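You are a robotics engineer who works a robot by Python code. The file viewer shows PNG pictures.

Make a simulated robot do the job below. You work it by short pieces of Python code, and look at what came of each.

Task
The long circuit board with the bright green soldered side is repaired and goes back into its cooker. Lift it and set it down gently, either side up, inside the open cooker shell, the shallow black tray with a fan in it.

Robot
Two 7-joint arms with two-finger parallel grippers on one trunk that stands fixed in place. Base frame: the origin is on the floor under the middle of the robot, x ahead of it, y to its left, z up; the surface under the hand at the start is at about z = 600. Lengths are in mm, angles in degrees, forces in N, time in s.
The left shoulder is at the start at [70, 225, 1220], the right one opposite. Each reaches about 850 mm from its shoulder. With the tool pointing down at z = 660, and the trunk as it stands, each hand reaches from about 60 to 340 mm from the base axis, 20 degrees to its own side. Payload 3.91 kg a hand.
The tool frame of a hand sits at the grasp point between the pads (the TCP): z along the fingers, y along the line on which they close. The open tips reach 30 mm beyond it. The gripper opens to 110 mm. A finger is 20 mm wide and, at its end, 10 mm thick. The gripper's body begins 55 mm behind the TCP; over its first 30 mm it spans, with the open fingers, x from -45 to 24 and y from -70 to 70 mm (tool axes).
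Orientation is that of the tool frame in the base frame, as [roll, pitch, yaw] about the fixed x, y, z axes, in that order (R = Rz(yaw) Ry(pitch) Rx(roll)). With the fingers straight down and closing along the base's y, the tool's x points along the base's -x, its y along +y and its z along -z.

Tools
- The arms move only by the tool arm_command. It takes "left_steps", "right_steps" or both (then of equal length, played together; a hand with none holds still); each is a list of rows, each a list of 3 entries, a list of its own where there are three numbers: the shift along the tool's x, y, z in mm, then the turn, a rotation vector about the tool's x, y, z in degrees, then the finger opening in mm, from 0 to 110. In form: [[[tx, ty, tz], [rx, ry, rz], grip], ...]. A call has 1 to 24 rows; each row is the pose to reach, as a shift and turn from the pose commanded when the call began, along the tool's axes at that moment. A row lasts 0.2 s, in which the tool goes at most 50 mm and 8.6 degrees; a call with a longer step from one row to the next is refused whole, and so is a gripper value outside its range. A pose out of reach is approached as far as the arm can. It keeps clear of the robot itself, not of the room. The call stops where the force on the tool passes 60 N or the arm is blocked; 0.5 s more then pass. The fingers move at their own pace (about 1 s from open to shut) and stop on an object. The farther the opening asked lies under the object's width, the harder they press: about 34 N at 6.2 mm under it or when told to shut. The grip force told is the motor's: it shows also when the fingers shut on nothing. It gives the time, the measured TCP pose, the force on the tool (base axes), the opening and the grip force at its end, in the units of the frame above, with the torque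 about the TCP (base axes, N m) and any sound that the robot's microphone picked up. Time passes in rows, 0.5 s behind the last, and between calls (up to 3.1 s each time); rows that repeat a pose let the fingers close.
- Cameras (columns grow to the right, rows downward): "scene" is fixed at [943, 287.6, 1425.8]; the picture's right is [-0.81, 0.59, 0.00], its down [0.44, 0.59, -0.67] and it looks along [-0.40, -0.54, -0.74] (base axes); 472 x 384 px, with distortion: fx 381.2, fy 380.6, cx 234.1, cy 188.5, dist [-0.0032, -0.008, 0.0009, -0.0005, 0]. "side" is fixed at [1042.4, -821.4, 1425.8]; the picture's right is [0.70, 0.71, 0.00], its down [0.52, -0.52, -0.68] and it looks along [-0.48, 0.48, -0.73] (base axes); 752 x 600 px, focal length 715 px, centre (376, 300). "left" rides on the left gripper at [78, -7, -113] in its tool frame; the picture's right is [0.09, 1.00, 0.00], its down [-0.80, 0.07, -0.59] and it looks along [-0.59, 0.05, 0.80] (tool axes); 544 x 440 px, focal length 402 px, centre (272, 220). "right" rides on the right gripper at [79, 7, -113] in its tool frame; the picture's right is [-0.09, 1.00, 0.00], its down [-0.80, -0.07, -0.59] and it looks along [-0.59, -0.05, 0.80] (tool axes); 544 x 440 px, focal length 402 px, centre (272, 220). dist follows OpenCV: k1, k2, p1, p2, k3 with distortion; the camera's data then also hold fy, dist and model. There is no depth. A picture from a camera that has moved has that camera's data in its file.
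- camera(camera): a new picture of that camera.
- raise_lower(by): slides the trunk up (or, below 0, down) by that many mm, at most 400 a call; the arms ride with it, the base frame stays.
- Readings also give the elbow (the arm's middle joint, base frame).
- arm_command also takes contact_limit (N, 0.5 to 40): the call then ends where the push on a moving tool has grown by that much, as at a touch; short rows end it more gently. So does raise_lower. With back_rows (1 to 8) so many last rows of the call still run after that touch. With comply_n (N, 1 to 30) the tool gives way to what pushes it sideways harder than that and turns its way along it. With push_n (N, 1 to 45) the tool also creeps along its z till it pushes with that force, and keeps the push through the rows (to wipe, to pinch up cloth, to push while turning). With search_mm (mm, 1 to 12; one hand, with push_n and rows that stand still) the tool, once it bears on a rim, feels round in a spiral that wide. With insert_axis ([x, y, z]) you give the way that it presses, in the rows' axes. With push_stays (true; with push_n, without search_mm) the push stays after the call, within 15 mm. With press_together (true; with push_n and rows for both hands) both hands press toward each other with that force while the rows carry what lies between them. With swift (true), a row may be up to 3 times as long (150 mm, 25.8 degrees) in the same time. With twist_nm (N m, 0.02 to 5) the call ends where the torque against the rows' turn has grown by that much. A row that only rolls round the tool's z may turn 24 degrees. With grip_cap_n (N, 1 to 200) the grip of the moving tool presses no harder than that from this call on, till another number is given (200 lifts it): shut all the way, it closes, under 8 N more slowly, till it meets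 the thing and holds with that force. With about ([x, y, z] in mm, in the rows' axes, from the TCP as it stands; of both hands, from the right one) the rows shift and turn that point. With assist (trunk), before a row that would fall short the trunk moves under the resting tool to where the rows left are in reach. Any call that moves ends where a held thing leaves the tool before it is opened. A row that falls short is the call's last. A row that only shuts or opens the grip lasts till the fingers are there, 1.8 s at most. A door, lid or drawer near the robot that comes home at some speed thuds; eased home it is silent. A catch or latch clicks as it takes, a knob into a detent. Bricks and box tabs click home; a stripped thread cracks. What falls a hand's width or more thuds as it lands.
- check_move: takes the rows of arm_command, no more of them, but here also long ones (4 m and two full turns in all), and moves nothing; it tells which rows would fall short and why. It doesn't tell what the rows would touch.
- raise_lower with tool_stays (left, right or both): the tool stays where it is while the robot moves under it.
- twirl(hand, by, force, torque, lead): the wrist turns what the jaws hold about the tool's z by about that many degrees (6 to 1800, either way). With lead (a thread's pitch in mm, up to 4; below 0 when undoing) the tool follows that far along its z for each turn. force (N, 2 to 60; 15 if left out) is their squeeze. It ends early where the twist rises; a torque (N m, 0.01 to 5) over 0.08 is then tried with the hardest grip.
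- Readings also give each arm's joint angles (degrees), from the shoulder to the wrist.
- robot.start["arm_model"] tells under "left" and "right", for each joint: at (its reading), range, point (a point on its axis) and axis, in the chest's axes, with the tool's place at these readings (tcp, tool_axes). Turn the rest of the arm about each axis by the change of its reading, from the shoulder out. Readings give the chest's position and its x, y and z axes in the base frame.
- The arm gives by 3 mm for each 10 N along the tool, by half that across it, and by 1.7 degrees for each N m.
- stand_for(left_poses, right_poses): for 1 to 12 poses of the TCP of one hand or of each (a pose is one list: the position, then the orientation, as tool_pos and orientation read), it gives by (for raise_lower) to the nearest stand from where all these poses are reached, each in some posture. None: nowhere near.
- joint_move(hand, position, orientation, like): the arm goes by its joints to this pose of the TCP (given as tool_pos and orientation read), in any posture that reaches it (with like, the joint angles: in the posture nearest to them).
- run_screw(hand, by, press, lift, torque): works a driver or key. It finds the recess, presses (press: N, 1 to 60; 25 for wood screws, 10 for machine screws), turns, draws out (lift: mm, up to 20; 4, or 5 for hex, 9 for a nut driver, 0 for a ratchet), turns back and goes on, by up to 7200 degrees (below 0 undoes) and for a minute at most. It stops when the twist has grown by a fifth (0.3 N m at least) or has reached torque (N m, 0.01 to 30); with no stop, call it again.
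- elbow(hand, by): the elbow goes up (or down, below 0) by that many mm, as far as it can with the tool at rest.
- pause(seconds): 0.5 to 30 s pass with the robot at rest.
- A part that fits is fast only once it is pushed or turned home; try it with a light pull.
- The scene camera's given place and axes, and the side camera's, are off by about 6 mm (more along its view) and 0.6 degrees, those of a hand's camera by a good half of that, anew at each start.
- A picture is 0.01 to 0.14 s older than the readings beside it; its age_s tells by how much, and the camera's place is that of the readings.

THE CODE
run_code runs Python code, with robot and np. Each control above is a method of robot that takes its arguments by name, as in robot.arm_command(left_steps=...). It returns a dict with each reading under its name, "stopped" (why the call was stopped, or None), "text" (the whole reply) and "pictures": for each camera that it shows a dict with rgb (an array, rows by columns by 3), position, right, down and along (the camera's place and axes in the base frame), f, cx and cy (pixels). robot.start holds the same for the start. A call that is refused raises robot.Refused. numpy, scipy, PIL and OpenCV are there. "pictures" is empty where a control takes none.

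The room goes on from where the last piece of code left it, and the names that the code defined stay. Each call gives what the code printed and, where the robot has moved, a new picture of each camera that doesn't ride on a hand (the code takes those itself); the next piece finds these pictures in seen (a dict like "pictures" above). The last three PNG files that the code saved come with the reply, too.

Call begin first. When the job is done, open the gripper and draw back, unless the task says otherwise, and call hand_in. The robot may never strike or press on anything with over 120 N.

Request:
begin()

```text
The code runs in /workdir/runs/start0.
t: 0.0
left_tool_pos: [371.2, -56.1, 872.5]
left_orientation: [179.9, -0.1, 179.9]
left_contact_force: [0.8, 0.1, 0.5]
left_torque: [0.01, -0.03, 0.0]
left_width: 110.0
left_finger_force: 0.1
left_joint angles: [8.5, -6.4, -43.7, 104.7, 3.0, -115.2, 41.4]
left_elbow: [126.6, 175.1, 929.0]
right_tool_pos: [309.7, -405.6, 845.0]
right_orientation: [180.0, 0.0, 180.0]
right_contact_force: [1.5, -0.2, 0.3]
right_torque: [-0.01, -0.01, 0.02]
right_width: 109.9
right_finger_force: 0.0
right_joint angles: [-4.6, 98.7, -25.1, 120.7, -59.9, -7.0, 117.2]
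right_elbow: [93.7, -524.6, 1254.2]
trunk travel left (down, up): [-715.0, 225.0]
chest position: [3.0, -2.2, 1220.7]
chest axes: [[1.0, 0.0, -0.0025], [0.0, 1.0, 0.0023], [0.0025, -0.0023, 1.0]]
at 0 s; pictures: scene, side
```

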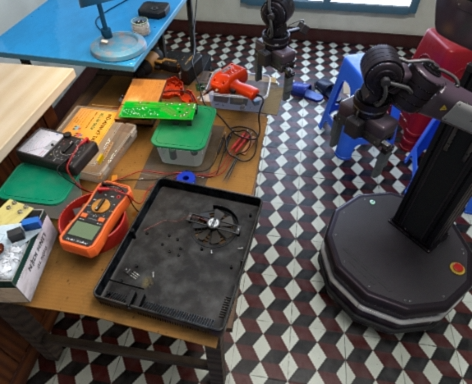

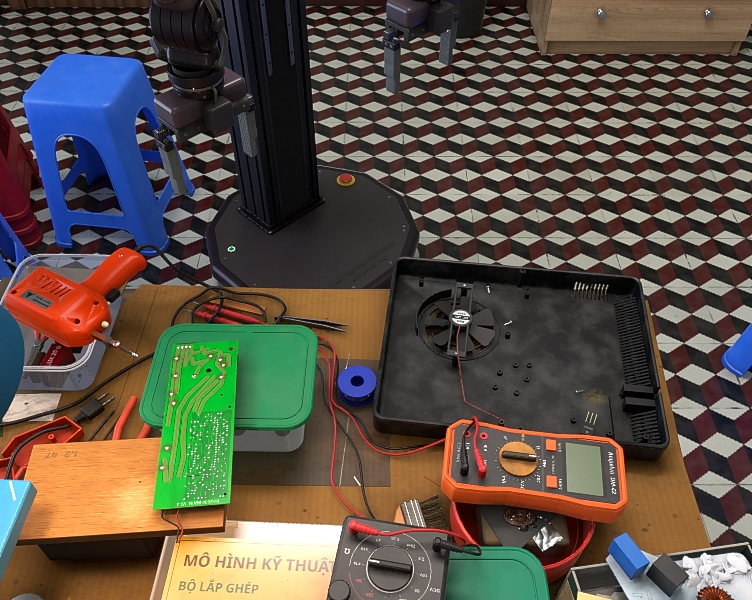

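```python
import numpy as np, cv2
from PIL import Image
print(robot.start.keys())
print(robot.start['arm_model'])
P={}
for c in ['scene','side','left','right']:
    r=robot.camera(camera=c)
    p=r['pictures'][c]; P[c]=p
    print(c,{k:v for k,v in p.items() if k!='rgb'})
def save(p,name,box=None,s=2):
    im=Image.fromarray(p['rgb'] if isinstance(p,dict) else p)
    if box: im=im.crop(box)
    im=im.resize((int(im.width*s),int(im.height*s)),Image.LANCZOS); im.save(name)
save(P['side'],'a.png',(0,250,376,600),3)
save(P['scene'],'b.png',(60,40,300,230),5)
Image.fromarray(np.hstack([P['left']['rgb'],P['right']['rgb']])).save('c.png')
```

```text
dict_keys(['stopped', 'text', 't', 'left_tool_pos', 'left_orientation', 'left_contact_force', 'left_torque', 'left_width', 'left_finger_force', 'left_joint angles', 'left_elbow', 'right_tool_pos', 'right_orientation', 'right_contact_force', 'right_torque', 'right_width', 'right_finger_force', 'right_joint angles', 'right_elbow', 'trunk travel left (down, up)', 'chest position', 'chest axes', 'pictures', 'arm_model'])
{'left': {'at': [8.54, -6.43, -43.74, 104.71, 3.04, -115.22, 41.35], 'range': [[-66.0, 170.0], [-23.0, 147.0], [-147.0, 147.0], [2.0, 144.0], [-84.0, 84.0], [-115.0, 115.0], [-172.0, 172.0]], 'point': [[66.9, 157.8, 0.0], [66.9, 227.8, -0.2], [80.4, 217.5, -88.5], [126.0, 179.8, -291.0], [315.2, -6.9, -186.4], [366.0, -51.6, -154.1], [366.3, -51.8, -209.1]], 'axis': [[0.0, -1.0, 0.0023], [0.9885, 0.0003, 0.151], [-0.1501, 0.1142, 0.9821], [-0.6957, -0.718, -0.0228], [-0.3235, 0.2848, 0.9024], [-0.6607, -0.7507, 0.0], [-0.004, 0.0036, 1.0]], 'slides': [False, False, False, False, False, False, False], 'tcp': [366.8, -52.3, -344.1], 'tool_axes': [[-1.0, 0.0, -0.004], [0.0, 1.0, -0.0036], [0.004, -0.0036, -1.0]]}, 'right':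 {'at': [-4.55, 98.75, -25.07, 120.69, -59.85, -6.96, 117.21], 'range': [[-66.0, 170.0], [-23.0, 147.0], [-147.0, 147.0], [2.0, 144.0], [-84.0, 84.0], [-115.0, 115.0], [-172.0, 172.0]], 'point': [[66.9, -152.2, 0.7], [66.9, -222.2, 0.9], [68.0, -311.1, 14.7], [87.8, -519.9, 37.3], [308.7, -410.0, -106.8], [304.8, -402.2, -181.3], [305.0, -402.4, -236.3]], 'axis': [[0.0, -1.0, 0.0023], [-0.997, 0.0002, 0.0769], [0.0117, -0.988, 0.1539], [0.4913, 0.1397, 0.8597], [0.4545, -0.8831, -0.1162], [0.8892, 0.4574, 0.0016], [0.0037, -0.0037, -1.0]], 'slides': [False, False, False, False, False, False, False], 'tcp': [305.5, -402.9, -371.3], 'tool_axes': [[-1.0, -0.0002, -0.0037], [-0.0002, 1.0, -0.0037], [0.0037, -0.0037, -1.0]]}}
scene {'position': array([ 943. ,  287.6, 1425.8]), 'right': array([-0.8052,  0.5929,  0.    ]), 'down': array([ 0.4375,  0.5942, -0.6749]), 'along': array([-0.4002, -0.5435, -0.7379]), 'f': 381.2, 'cx': 234.1, 'cy': 188.5, 'fy': 380.6, 'dist': array([-0.0032, -0.008 ,  0.0009, -0.0005,  0.    ]), 'model': 'radial', 'age_s': 0.056}
side {'position': array([1042.4, -821.4, 1425.8]), 'right': array([0.7035, 0.7107, 0.    ]), 'down': array([ 0.5216, -0.5162, -0.6793]), 'along': array([-0.4828,  0.4779, -0.7339]), 'f': 714.8, 'cx': 376.0, 'cy': 300.0, 'age_s': 0.039}
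left {'position': array([293. , -63.3, 987.4]), 'right': array([-8.720e-02,  9.962e-01,  9.000e-04]), 'down': array([0.8015, 0.0697, 0.5939]), 'along': array([ 0.5916,  0.0525, -0.8045]), 'f': 401.9, 'cx': 272.0, 'cy': 220.0, 'age_s': 0.041}
right {'position': array([ 230.6, -398.5,  955.8]), 'right': array([0.0886, 0.996 , 0.0015]), 'down': array([ 0.8026, -0.0722,  0.5921]), 'along': array([ 0.59  , -0.0513, -0.8058]), 'f': 401.9, 'cx': 272.0, 'cy': 220.0, 'age_s': 0.056}
at 0 s; pictures: a.png, b.png, c.png
```

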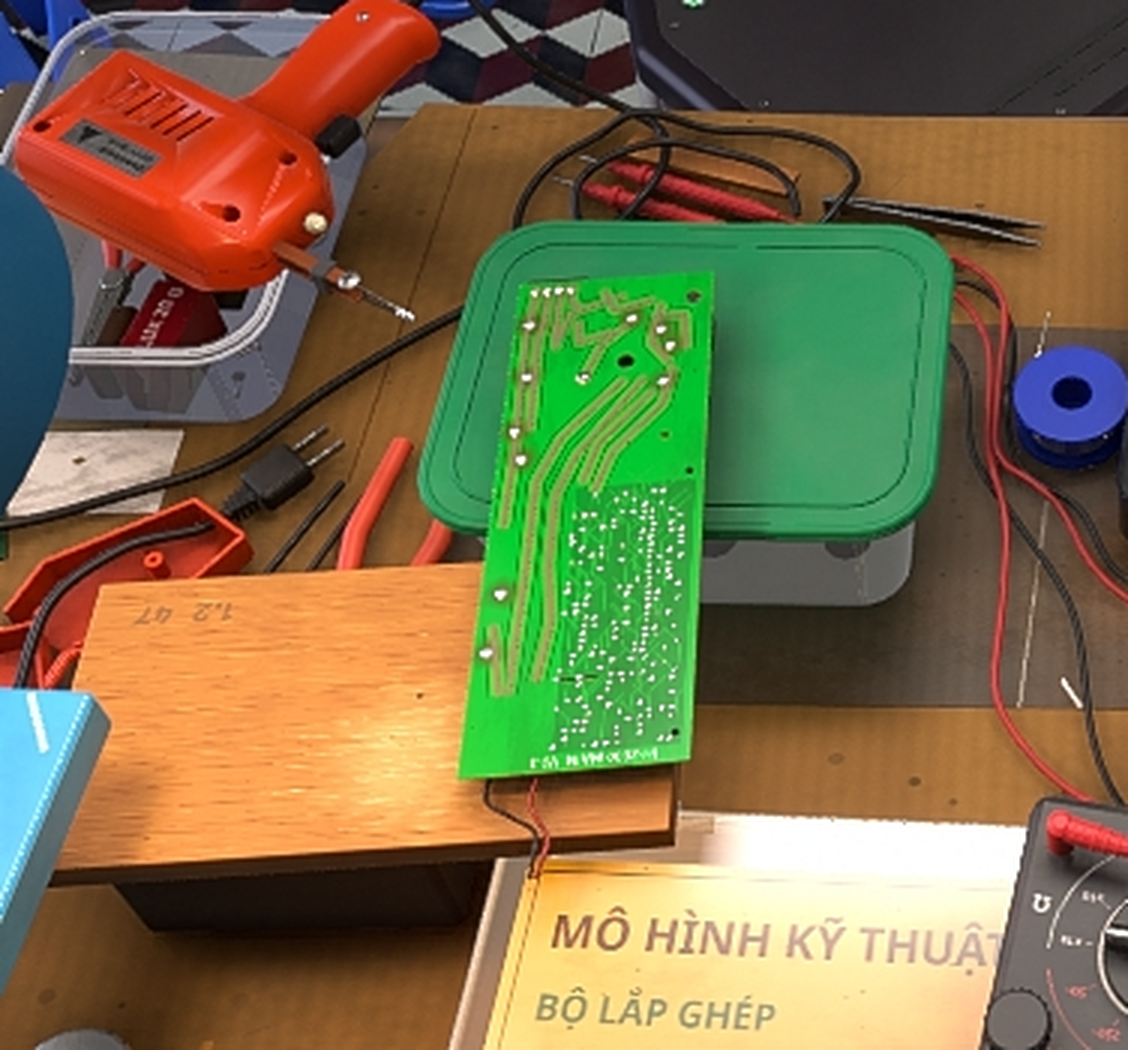

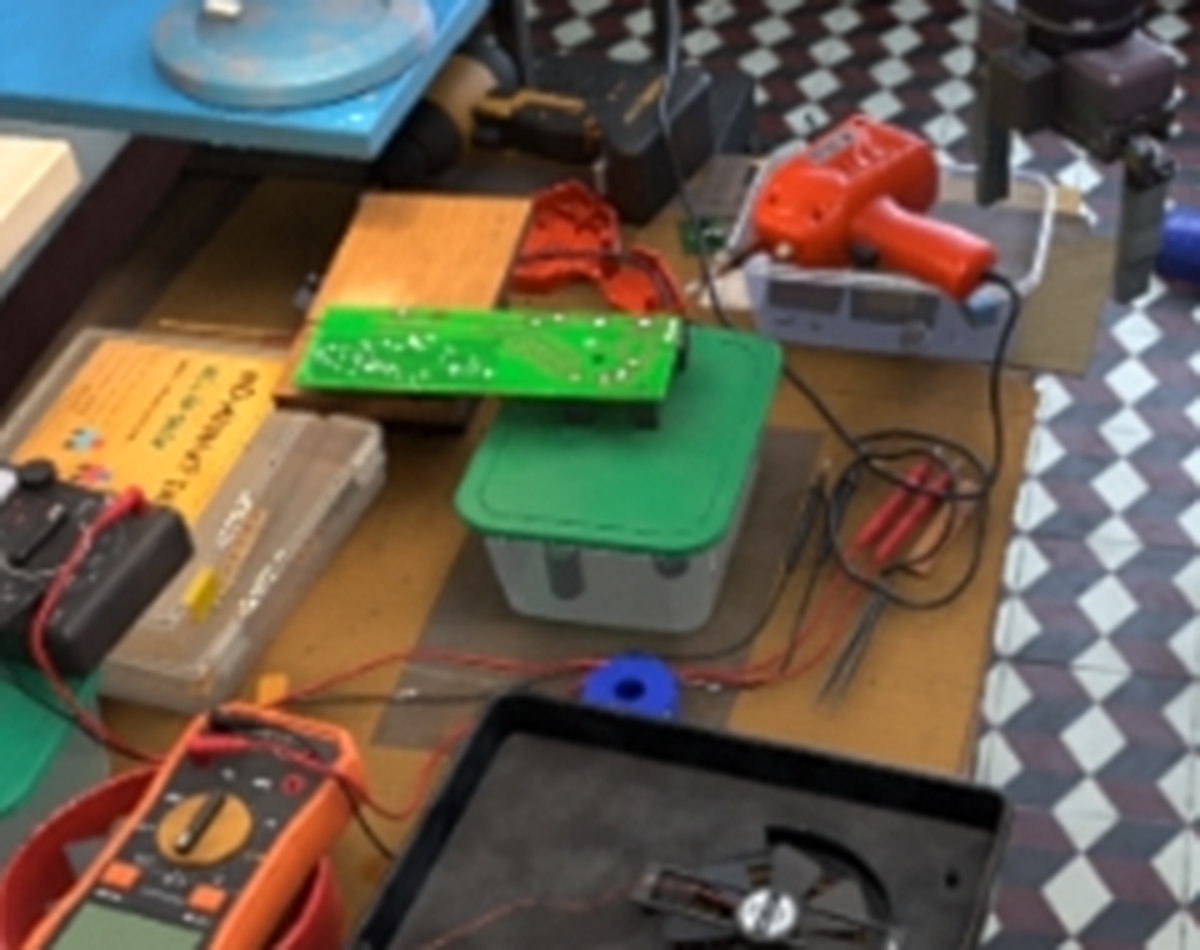

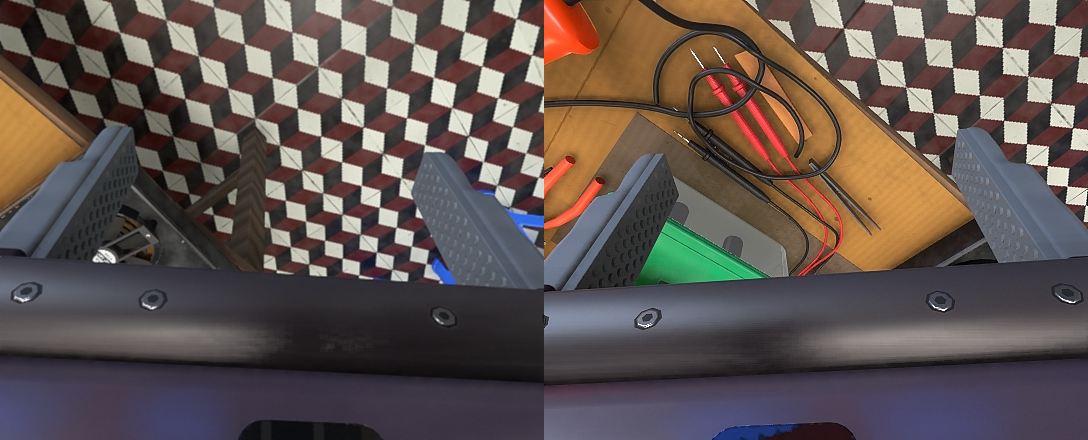

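```python
from scipy.spatial.transform import Rotation as Rot
def ray(p,uv):
    u,v=uv
    fy=p.get('fy',p['f'])
    if 'dist' in p:
        K=np.array([[p['f'],0,p['cx']],[0,fy,p['cy']],[0,0,1]])
        x,y=cv2.undistortPoints(np.array([[[u,v]]],float),K,np.array(p['dist'],float))[0,0]
    else: x,y=(u-p['cx'])/p['f'],(v-p['cy'])/fy
    d=np.array(p['along'])+x*np.array(p['right'])+y*np.array(p['down'])
    return np.array(p['position'],float),d/np.linalg.norm(d)
def tri(*obs):
    A=np.zeros((3,3));b=np.zeros(3);rs=[ray(p,uv) for p,uv in obs]
    for o,d in rs:
        M=np.eye(3)-np.outer(d,d);A+=M;b+=M@o
    X=np.linalg.solve(A,b)
    return X.round(1),[round(float(np.linalg.norm(np.cross(X-o,d))),1) for o,d in rs]
def onz(p,uv,z):
    o,d=ray(p,uv);return (o+d*(z-o[2])/d[2]).round(1)
def proj(p,X):
    v=np.array(X,float)-p['position'];z=v@p['along']
    return np.array([p['cx']+p['f']*(v@p['right'])/z,p['cy']+p.get('fy',p['f'])*(v@p['down'])/z])
S,C=P['side'],P['scene']
B=[]
for a,b in [((172.7,344.3),(196.6,103.6)),((238,340.3),(193,120.4)),((230,503.3),(118.6,117.6)),((152.7,509),(125,101.6))]:
    X,e=tri((S,a),(C,b));B.append(X);print(X,e)
B=np.array(B)
print([np.linalg.norm(B[i]-B[(i+1)%4]) for i in range(4)])
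save(P['side'],'a.png',(360,230,700,480),3.5)
save(P['scene'],'b.png',(80,160,280,350),5)
```

```text
[ 441.4 -597.6  715.3] [4.1, 4.1]
[ 495.  -533.5  713.8] [3.3, 3.3]
[ 671.1 -678.7  714.7] [4.1, 4.1]
[ 619.4 -741.6  716.3] [3.9, 3.9]
[np.float64(83.57044932271218), np.float64(228.24342268727048), np.float64(81.4362327222963), np.float64(228.9563277133873)]
at 0 s; pictures: a.png, b.png
```

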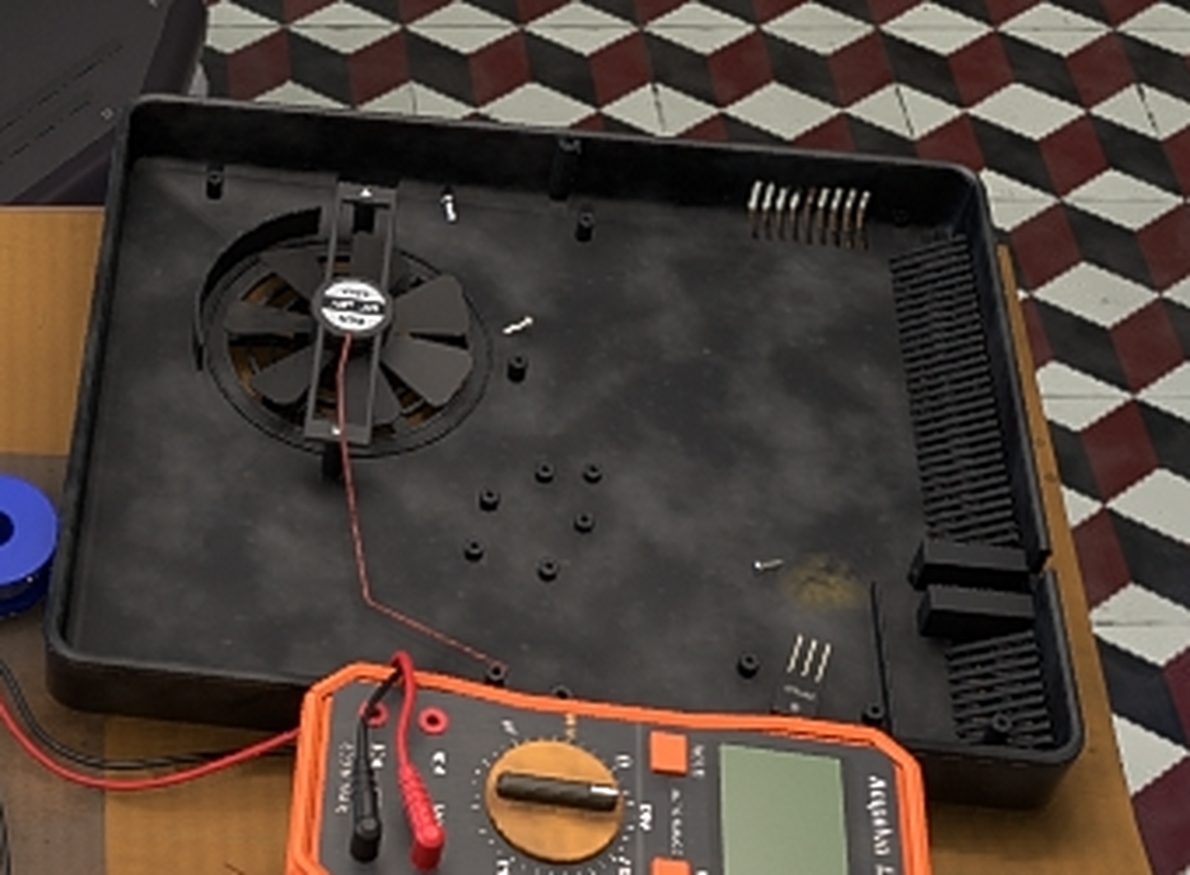

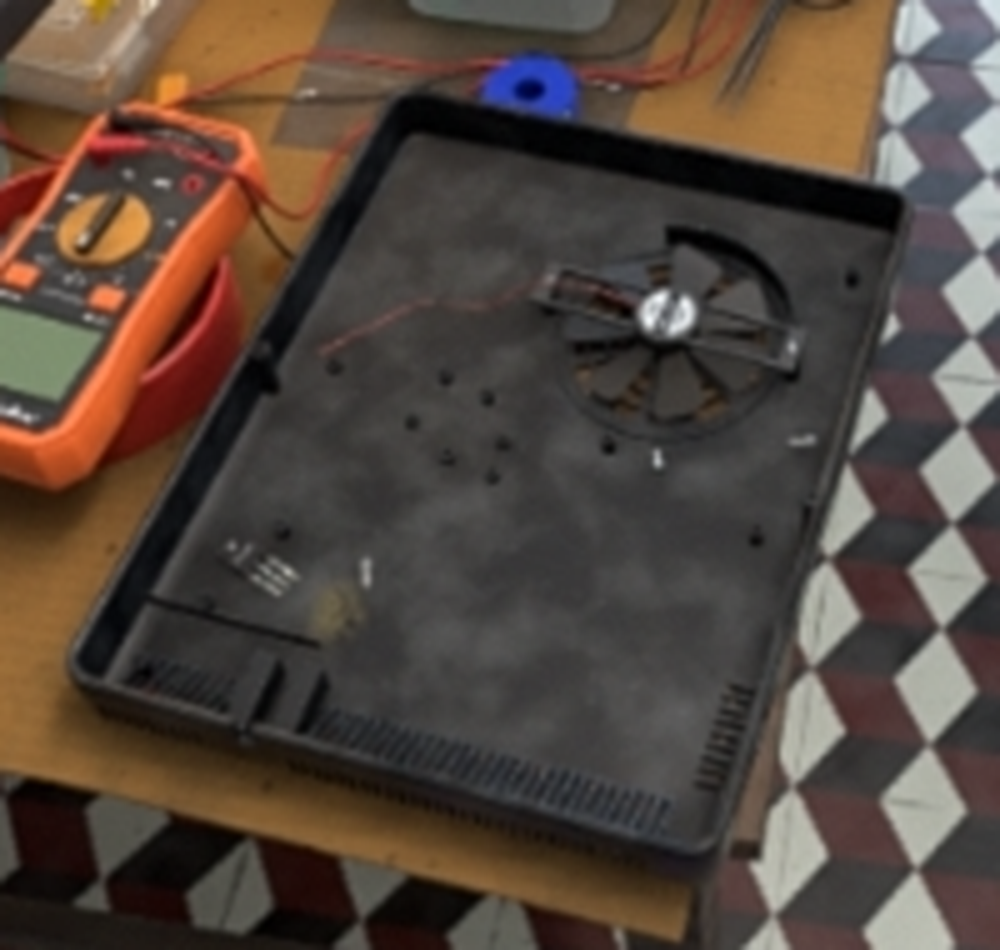

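```python
def s_(u,v): return (360+u/3.5,230+v/3.5)
def c_(u,v): return (80+u/5,160+v/5)
F={'hub':((352,305),(667,315)),'TL':((135,100),(908,195)),'TR':((980,170),(715,850)),'BR':((1078,755),(72,678)),'BL':((52,655),(405,92)),
'scr1':((518,325),(657,460)),'scr2':((449,207),(803,440)),'scr3':((768,566),(365,572)),'post_a':((517,362),(609,442)),'post_b':((586,218),(757,535)),'post_c':((748,660),(283,530)),
'p1':((545,470),(503,441)),'p2':((592,470),(492,475)),'p3':((584,519),(449,457)),'p4':((547,567),(412,421)),'p5':((474,547),(446,376)),'p6':((489,497),(488,396)),'stain':((825,585),(338,608)),'legs':((810,657),(278,575)),'rib':((875,583),(318,643))}
FX={}
for k,(a,b) in F.items():
    X,e=tri((S,s_(*a)),(C,c_(*b)));FX[k]=X;print(k,X,e)
ctr=B.mean(0);u=(B[2]+B[3]-B[0]-B[1]);u/=np.linalg.norm(u);print(ctr,u,np.degrees(np.arctan2(u[1],u[0])))
print(robot.start['text'])
```

```text
hub [ 627.5 -234.6  625.3] [1.7, 1.7]
TL [ 480.3 -217.1  635.6] [3.0, 3.0]
TR [774.9  16.4 635.4] [3.1, 3.1]
BR [ 959.9 -219.3  633.4] [1.6, 1.6]
BL [ 663.6 -452.6  631.9] [4.2, 4.2]
scr1 [ 674.6 -175.9  603.2] [1.7, 1.7]
scr2 [ 607.9 -141.6  603. ] [1.9, 1.9]
scr3 [ 824.6 -206.6  603.8] [1.9, 1.9]
post_a [ 689.6 -196.6  608. ] [1.5, 1.5]
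post_b [ 660.1 -108.3  608.8] [0.6, 0.6]
post_c [ 845.6 -250.5  605.1] [1.3, 1.3]
p1 [ 732.  -231.5  604. ] [1.9, 1.9]
p2 [ 746.2 -217.7  603.8] [1.3, 1.3]
p3 [ 758.6 -239.9  603.5] [1.7, 1.7]
p4 [ 763. -270.  604.] [1.5, 1.5]
p5 [ 735.8 -283.5  604.8] [2.3, 2.3]
p6 [ 724.4 -259.5  604.9] [2.2, 2.2]
stain [ 844.8 -197.5  602.8] [2.6, 2.6]
legs [ 859.9 -230.6  602.8] [2.6, 2.6]
rib [ 860.2 -185.1  606. ] [1.5, 1.5]
[ 556.725 -637.85   715.025] [ 0.77450579 -0.63255316  0.00415578] -39.23914664620645
t: 0.0
left_tool_pos: [371.2, -56.1, 872.5]
left_orientation: [179.9, -0.1, 179.9]
left_contact_force: [0.8, 0.1, 0.5]
left_torque: [0.01, -0.03, 0.0]
left_width: 110.0
left_finger_force: 0.1
left_joint angles: [8.5, -6.4, -43.7, 104.7, 3.0, -115.2, 41.4]
left_elbow: [126.6, 175.1, 929.0]
right_tool_pos: [309.7, -405.6, 845.0]
right_orientation: [180.0, 0.0, 180.0]
right_contact_force: [1.5, -0.2, 0.3]
right_torque: [-0.01, -0.01, 0.02]
right_width: 109.9
right_finger_force: 0.0
right_joint angles: [-4.6, 98.7, -25.1, 120.7, -59.9, -7.0, 117.2]
right_elbow: [93.7, -524.6, 1254.2]
trunk travel left (down, up): [-715.0, 225.0]
chest position: [3.0, -2.2, 1220.7]
chest axes: [[1.0, 0.0, -0.0025], [0.0, 1.0, 0.0023], [0.0025, -0.0023, 1.0]]
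at 0 s; pictures: none, as the robot has not moved
```

```python
save(P['scene'],'a.png',None,2.6)
save(P['side'],'b.png',None,1.7)
save(P['scene'],'c.png',(40,0,260,130),5.5)
```

```text
at 0 s; pictures: a.png, b.png, c.png
```

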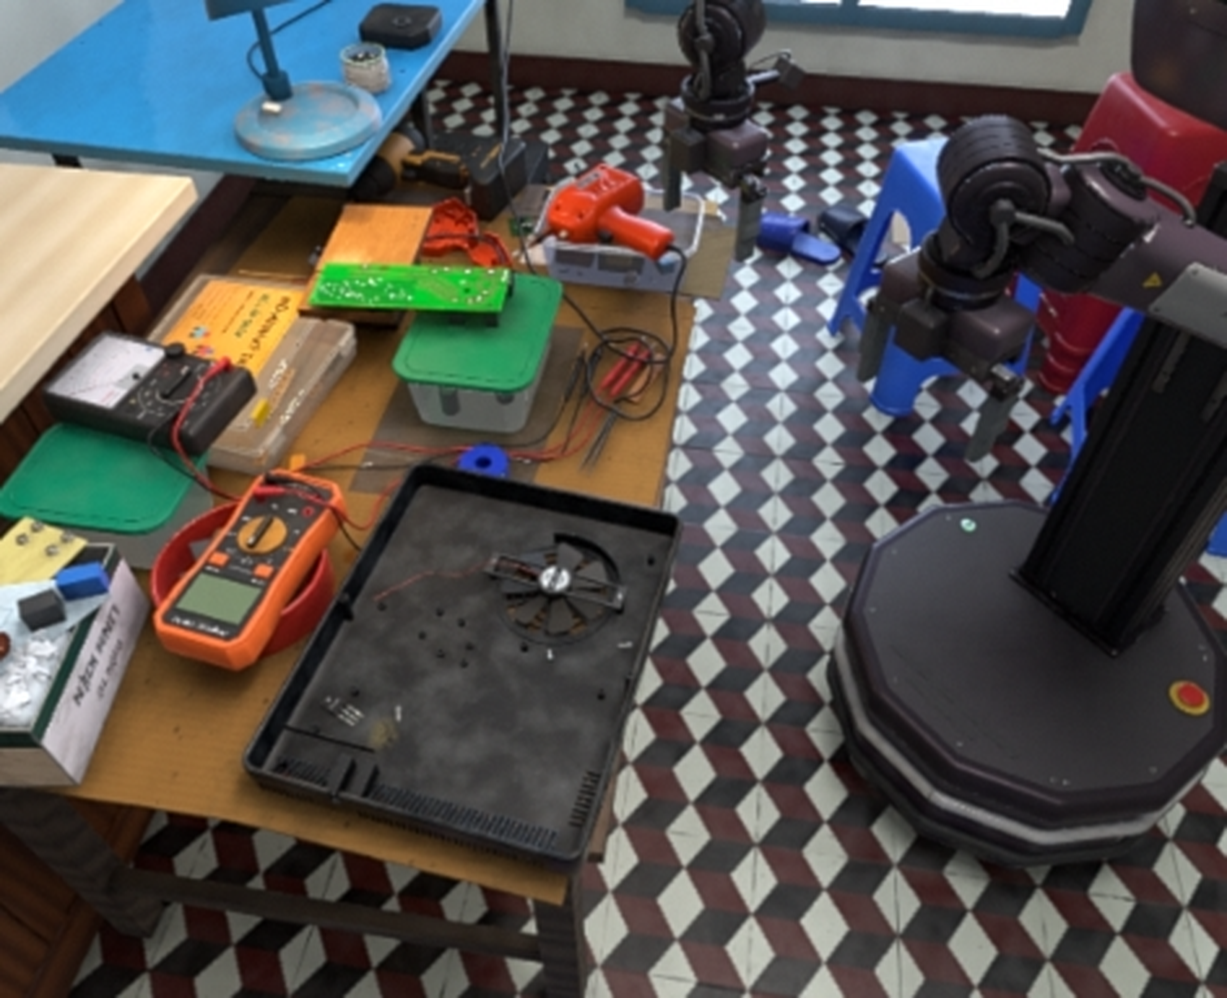

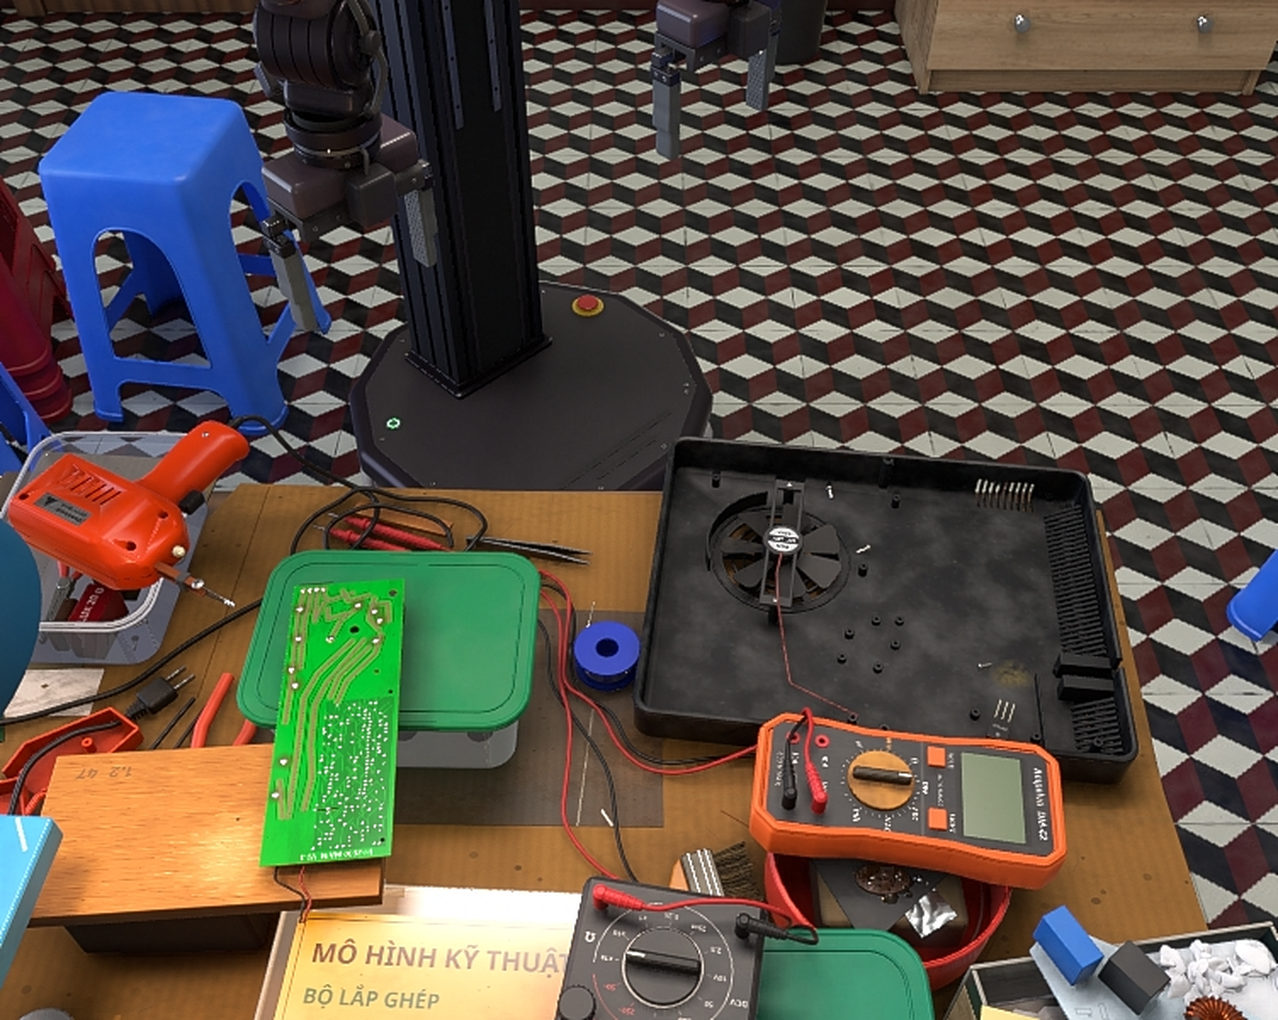

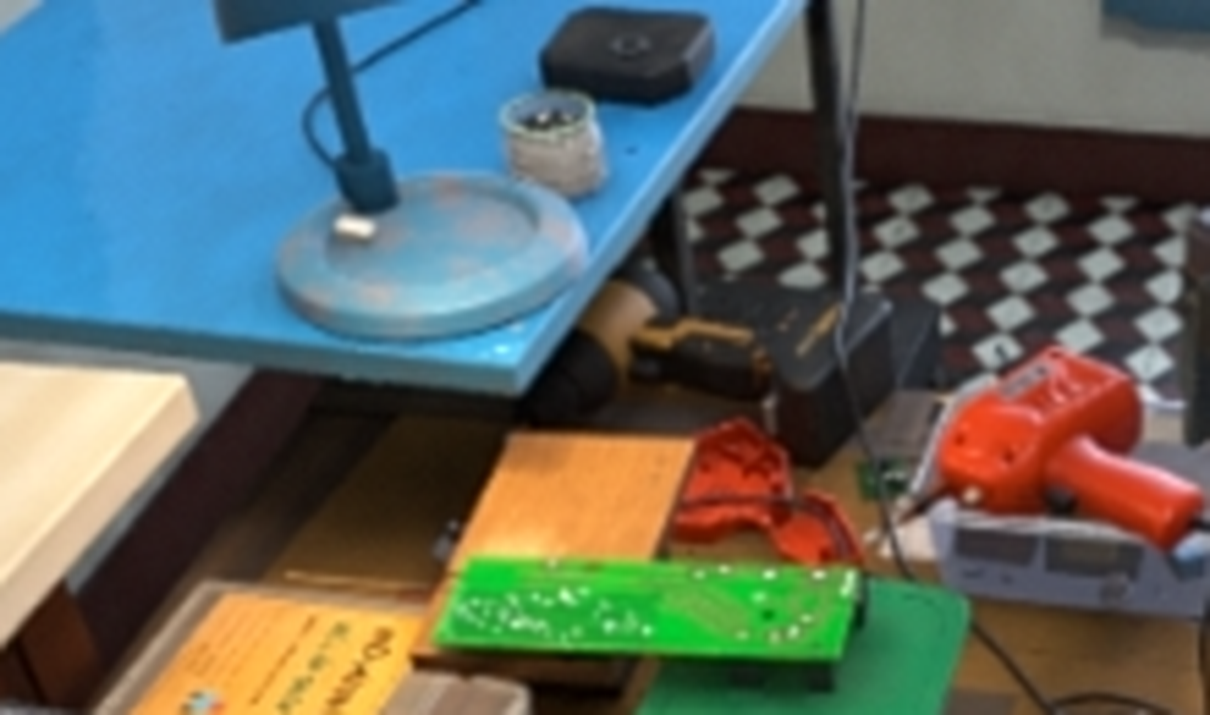

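```python
print('blue corner',tri((S,(35,486)),(C,(135,68))))
for uv in [(25,360),(0,305),(0,420),(-30,360)]:
    print('lamp',uv,tri((S,uv),(C,(95,4))),tri((S,uv),(C,(82,8))),tri((S,uv),(C,(120,-5))))
print('gun tip',tri((S,(137,355)),(C,(202,96))))
print('wood',tri((S,(33,445)),(C,(166,80))), tri((S,(225,527)),(C,(115,118))))
print('multimeter',tri((S,(518,456)),(C,(100,206))))
print('lid', tri((S,(314,333)),(C,(203,149))))
for z in [600,700,800,900,1000]: print('cord',z,onz(C,(194,55),z),onz(C,(196,0),z))
def Rtool(head,tilt):
    # head: heading (deg) of the direction away from the robot; tilt: fingers lean outward along head. camera (tool +x) on the near side
    h=np.array([np.cos(np.radians(head)),np.sin(np.radians(head)),0]);t=np.radians(tilt)
    z=h*np.sin(t)+np.array([0,0,-np.cos(t)]);y=np.cross([0,0,1],h);x=np.cross(y,z)
    return np.column_stack([x,y,z])
def rpy(R): return Rot.from_matrix(R).as_euler('xyz',degrees=True).round(2).tolist()
def Rof(o): return Rot.from_euler('xyz',o,degrees=True).as_matrix()
print(rpy(Rtool(0,0)))
av=np.array([.784,.621,0]);bv=np.array([.621,-.784,0]);O=np.array([480.3,-217.1,0])
def sh(a,b,z): return O+a*av+b*bv+np.array([0,0,z])
for tilt in [0,15,25,35,45]:
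    pk=list(ctr-20*u)+rpy(Rtool(-39.2,tilt))
    out=[robot.stand_for(right_poses=[pk]).get('by')]
    for (a,b,head) in [(265,110,-51.6),(250,110,-30),(150,225,38.4)]:
        pl=list(sh(a,b,635))+rpy(Rtool(head,tilt))
        r=robot.stand_for(right_poses=[pl]); out.append(r.get('by'))
    print(tilt,out)
print(r)
```

```text
blue corner (array([ 538.1, -818.6,  766.7]), [8.2, 8.2])
lamp (25, 360) (array([ 622.7, -776.1, 1007.9]), [3.7, 3.7]) (array([ 649.5, -777. , 1015.8]), [9.8, 9.8]) (array([ 570.6, -772.6,  995.7]), [32.1, 32.1])
lamp (0, 305) (array([ 611.6, -767.5, 1027.8]), [17.6, 17.6]) (array([ 639.8, -768. , 1035.9]), [30.1, 30.1]) (array([ 556.3, -765. , 1014.6]), [8.8, 8.8])
lamp (0, 420) (array([ 621.4, -812.7,  984.7]), [17.0, 17.0]) (array([ 648.5, -812.6,  993. ]), [2.5, 2.5]) (array([ 569.3, -810.5,  972.4]), [47.5, 47.5])
lamp (-30, 360) (array([ 606.7, -804.6, 1004.9]), [7.2, 7.2]) (array([ 635.5, -803.9, 1013.8]), [20.6, 20.6]) (array([ 550.3, -804.3,  990.7]), [21.1, 21.1])
gun tip (array([ 402.5, -635.1,  700.8]), [11.2, 11.2])
wood (array([ 442.8, -794.9,  701.9]), [4.8, 4.8]) (array([ 680. , -696.7,  703.4]), [7.3, 7.3])
multimeter (array([ 851.6, -401.6,  694.5]), [0.8, 0.8])
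lid (array([ 527.3, -437.6,  680.4]), [7.3, 7.3])
cord 600 [  169.5 -1055.6   600. ] [ -157.8 -1553.3   600. ]
cord 700 [ 263.1 -893.   700. ] [  -24.5 -1330.4   700. ]
cord 800 [ 356.8 -730.3  800. ] [  108.8 -1107.5   800. ]
cord 900 [ 450.5 -567.6  900. ] [ 242.1 -884.5  900. ]
cord 1000 [ 544.1 -405.  1000. ] [ 375.4 -661.6 1000. ]
[180.0, 0.0, 180.0]
0 [-300.0, None, None, None]
15 [-300.0, None, None, None]
25 [-300.0, None, -400.0, -400.0]
35 [-200.0, None, -400.0, -400.0]
45 [-200.0, None, -400.0, -400.0]
{'stopped': None, 'text': 'by: -400.0', 'by': -400.0, 'pictures': {}}
at 0 s; pictures: scene, side
```

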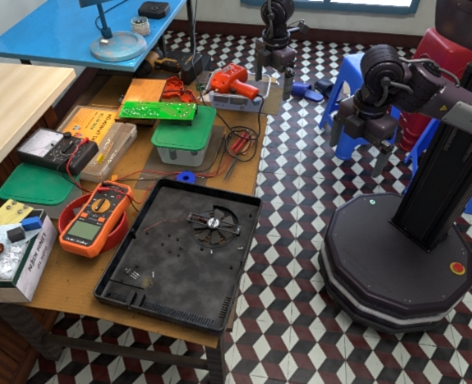

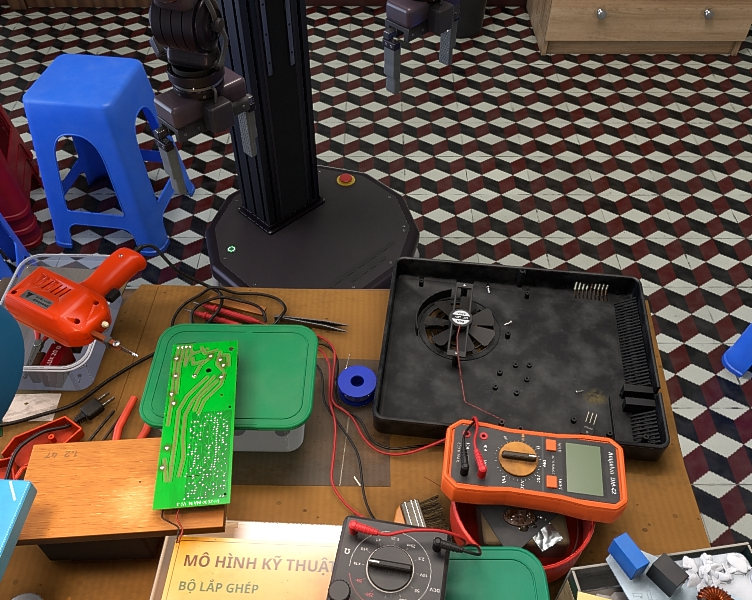

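```python
from scipy.spatial.transform import Slerp
ST={'r':robot.start}
def upd(r):
    if 'right_tool_pos' in r: ST['r']=r
    return r
def pose(h):
    r=ST['r'];return np.array(r[h+'_tool_pos'],float),Rof(r[h+'_orientation'])
def rows_to(h,p1,R1,grip,step=30,dstep=6,start=None,ease=True):
    p0,R0=start if start else pose(h)
    d=R0.T@(np.array(p1,float)-p0);rv=Rot.from_matrix(R0.T@R1).as_rotvec(degrees=True)
    n=int(max(1,np.ceil(np.linalg.norm(d)/step),np.ceil(np.linalg.norm(rv)/dstep)))
    if ease and n>=2:
        w=np.array([.35,.7]+[1]*(n-1)+[.7,.35]);s=np.cumsum(w)/w.sum()
    else: s=np.arange(1,n+1)/n
    return [[(d*k).tolist(),(rv*k).tolist(),grip] for k in s]
def brief(r,h):
    print('t',r.get('t'),'stopped',r['stopped'],{k[len(h)+1:]:v for k,v in r.items() if k.startswith(h+'_')},'chest',r.get('chest position'))
    extra=[l for l in r['text'].split('\n') if not l.startswith(('left_','right_','t:','chest','trunk travel'))]
    if extra: print('  ',extra)
def go(h,p1,R1,grip,step=30,dstep=6,ease=True,**kw):
    rows=rows_to(h,p1,R1,grip,step,dstep,ease=ease)
    assert len(rows)<=24,len(rows)
    r=upd(robot.arm_command(**{h+'_steps':rows},**kw));brief(r,h);return r
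def chk(h,p1,R1,grip=110,step=30,dstep=6):
    rows=rows_to(h,p1,R1,grip,step,dstep)
    r=robot.check_move(**{h+'_steps':rows});print(len(rows),r['text']);return r
def cam(c):
    return robot.camera(camera=c)['pictures'][c]
chk('left',[430,230,950],Rtool(0,30))
chk('left',[450,200,1000],Rtool(-20,45))
chk('right',[400,-500,900],Rtool(-39,15))
```

```text
14 left hand would fall short: row 8, 10, 11, 12, 13, 14 (row 8: the arm would meet the robot's body; short by 9.0 mm and 1.0 degrees; another posture of the arm reaches the last pose; with assist the robot looks for a place from which the rows are in reach)
13 left hand would fall short: row 6, 7, 8, 9, 10, 11, 12, 13 (row 6: the arm would meet the robot's body; short by 25.0 mm and 4.0 degrees; another posture of the arm reaches the last pose; with assist the robot looks for a place from which the rows are in reach)
10 every row is in reach
at 0 s; pictures: scene, side
```

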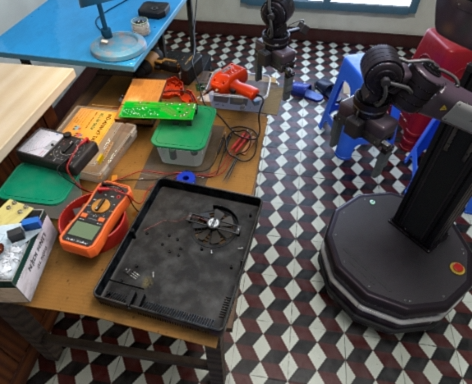

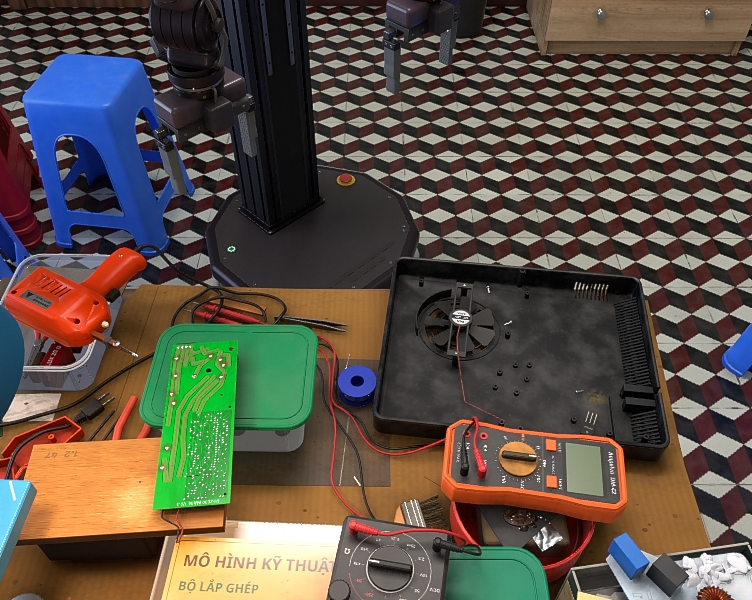

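```python
chk('left',[600,-30,950],Rtool(-35,15))
chk('left',[600,0,1000],Rtool(-35,20))
chk('left',[600,100,1050],Rtool(-20,50))
chk('left',[620,200,1100],Rtool(0,60))
```

```text
12 left hand would fall short: row 3, 4, 5, 6, 7, 8, 9, 10, 11, 12 (row 3: the arm would meet the robot's body; short by 22.0 mm and 4.0 degrees; another posture of the arm reaches the last pose; with assist the robot looks for a place from which the rows are in reach)
12 left hand would fall short: row 3, 4, 5, 6, 7, 8, 9, 10, 11, 12 (row 3: the arm would meet the robot's body; short by 7.0 mm and 1.0 degrees; another posture of the arm reaches the last pose; with assist the robot looks for a place from which the rows are in reach)
14 left hand would fall short: row 12, 13, 14 (row 12: the arm would meet the robot's body; short by 18.0 mm and 3.0 degrees; another posture of the arm reaches the last pose; with assist the robot looks for a place from which the rows are in reach)
18 every row is in reach
at 0 s; pictures: scene, side
```

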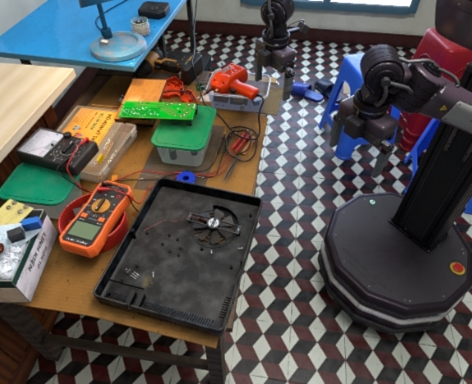

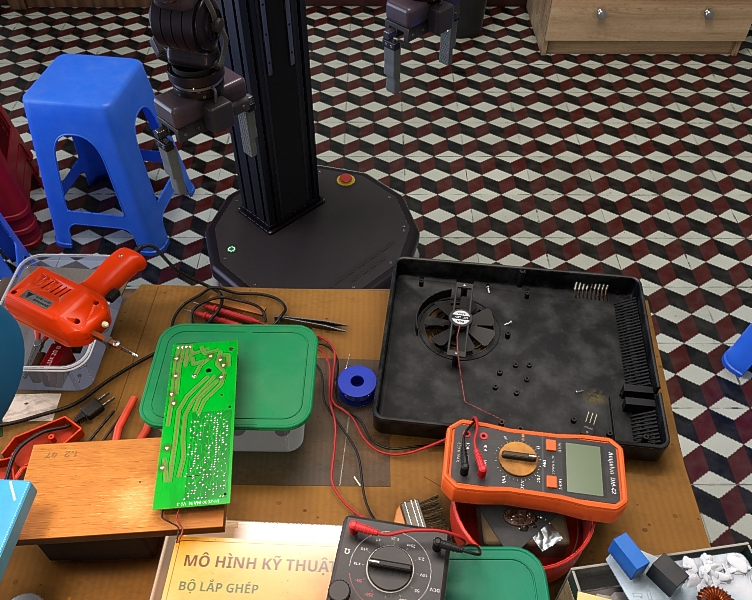

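```python
go('left',[620,200,1100],Rtool(0,60),110)
go('right',[420,-525,880],Rtool(-39,12),110)
V1=cam('right');save(V1,'a.png',None,2)
```

```text
t 4.6 stopped None {'tool_pos': [617.9, 199.6, 1101.1], 'orientation': [179.8, 60.0, 180.0], 'contact_force': [0.4, 0.5, 1.4], 'torque': [0.01, 0.0, -0.04], 'width': 110.0, 'finger_force': 0.1, 'joint angles': [20.8, 6.1, -5.0, 117.3, -6.6, -77.5, 14.2], 'elbow': [195.4, 256.9, 948.2]} chest [4.3, -2.2, 1221.0]
   ["left joints allow a turn about the tool's z of: [290.0, -120.0]"]
t 7.7 stopped None {'tool_pos': [417.7, -525.6, 881.1], 'orientation': [-179.9, 11.9, 141.2], 'contact_force': [0.6, -0.3, 0.4], 'torque': [-0.01, -0.02, 0.01], 'width': 109.9, 'finger_force': 0.1, 'joint angles': [4.8, 84.4, -14.0, 95.6, -72.7, -14.9, 133.3], 'elbow': [90.3, -522.0, 1189.3]} chest [4.5, -2.6, 1221.0]
   ["right joints allow a turn about the tool's z of: [40.0, -300.0]"]
at 8 s; pictures: scene, side, a.png
```

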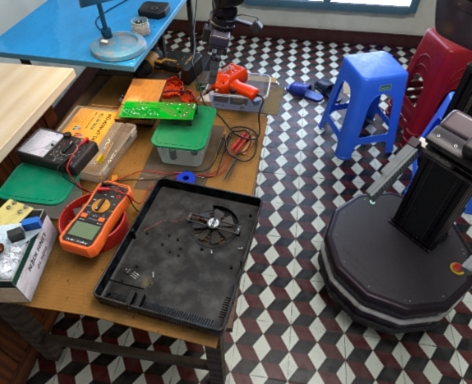

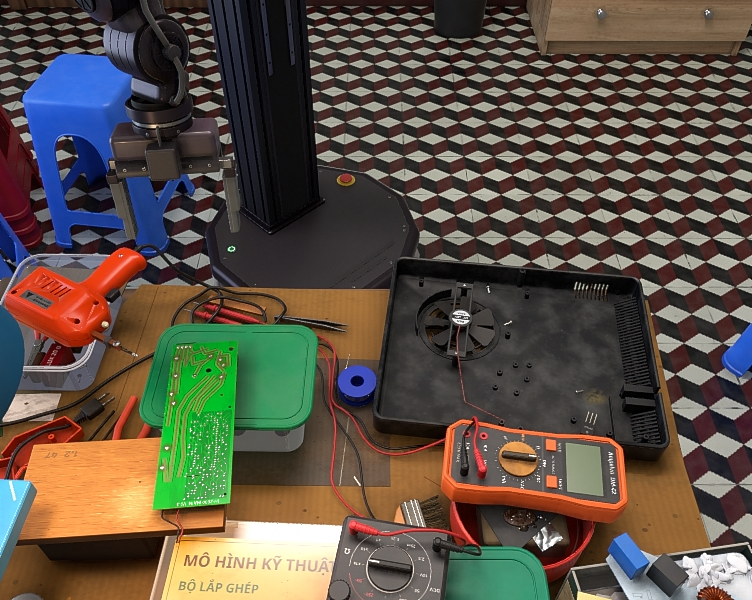

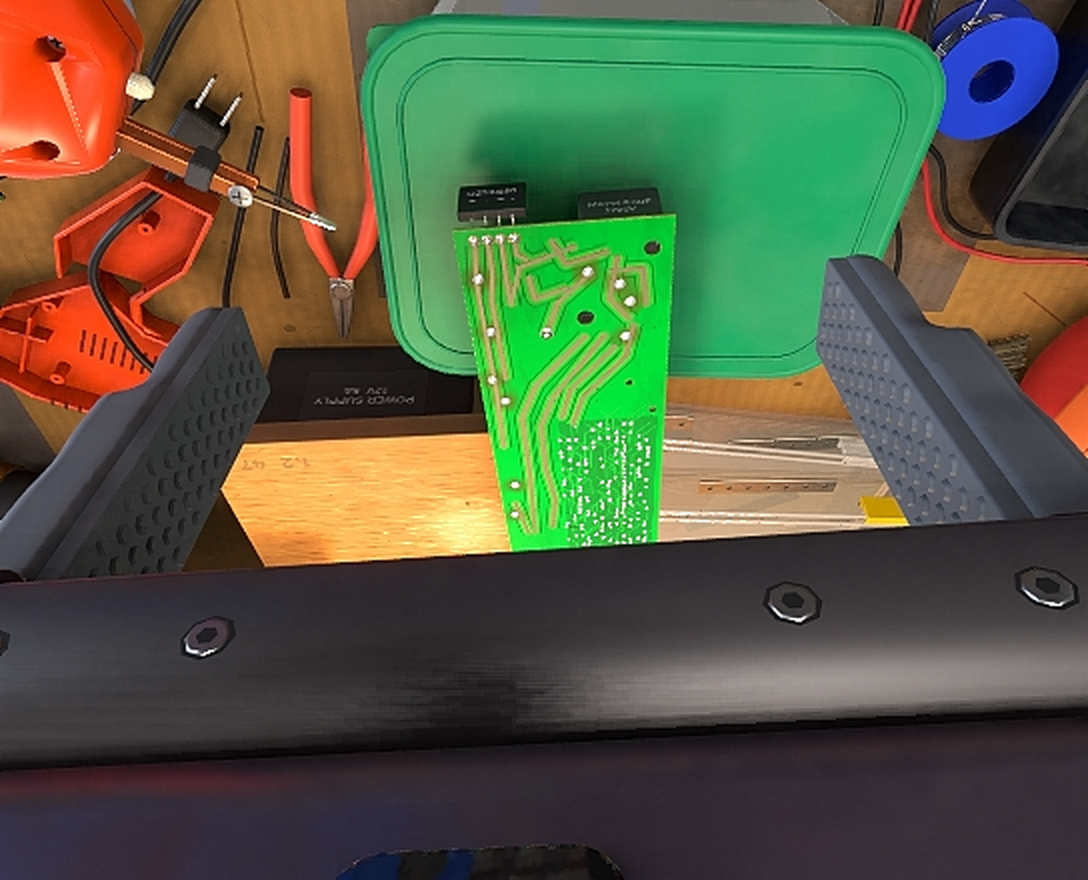

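```python
print(onz(S,(740,355),460))
r=upd(robot.raise_lower(by=-200,tool_stays='right'));brief(r,'right');brief(r,'left')
```

```text
[938.7 161.5 460. ]
t 9.3 stopped None {'tool_pos': [419.5, -524.6, 882.5], 'orientation': [-180.0, 11.8, 141.2], 'contact_force': [0.7, 0.5, -0.3], 'torque': [-0.02, -0.03, -0.01], 'width': 109.9, 'finger_force': 0.1, 'joint angles': [5.2, 89.3, -5.9, 98.6, -81.2, -9.6, 136.8], 'elbow': [88.6, -527.9, 1147.8]} chest [3.5, -2.4, 1150.9]
   ['right hand out of reach, approached as far as the arm can: row 1']
t 9.3 stopped None {'tool_pos': [616.9, 200.0, 1028.7], 'orientation': [179.8, 60.0, 179.9], 'contact_force': [0.9, 0.2, -0.2], 'torque': [0.0, 0.02, 0.02], 'width': 110.0, 'finger_force': 0.0, 'joint angles': [20.5, 6.2, -5.0, 117.3, -6.6, -77.2, 14.2], 'elbow': [191.0, 254.5, 879.1]} chest [3.5, -2.4, 1150.9]
   ['right hand out of reach, approached as far as the arm can: row 1']
at 9 s; pictures: scene, side
```

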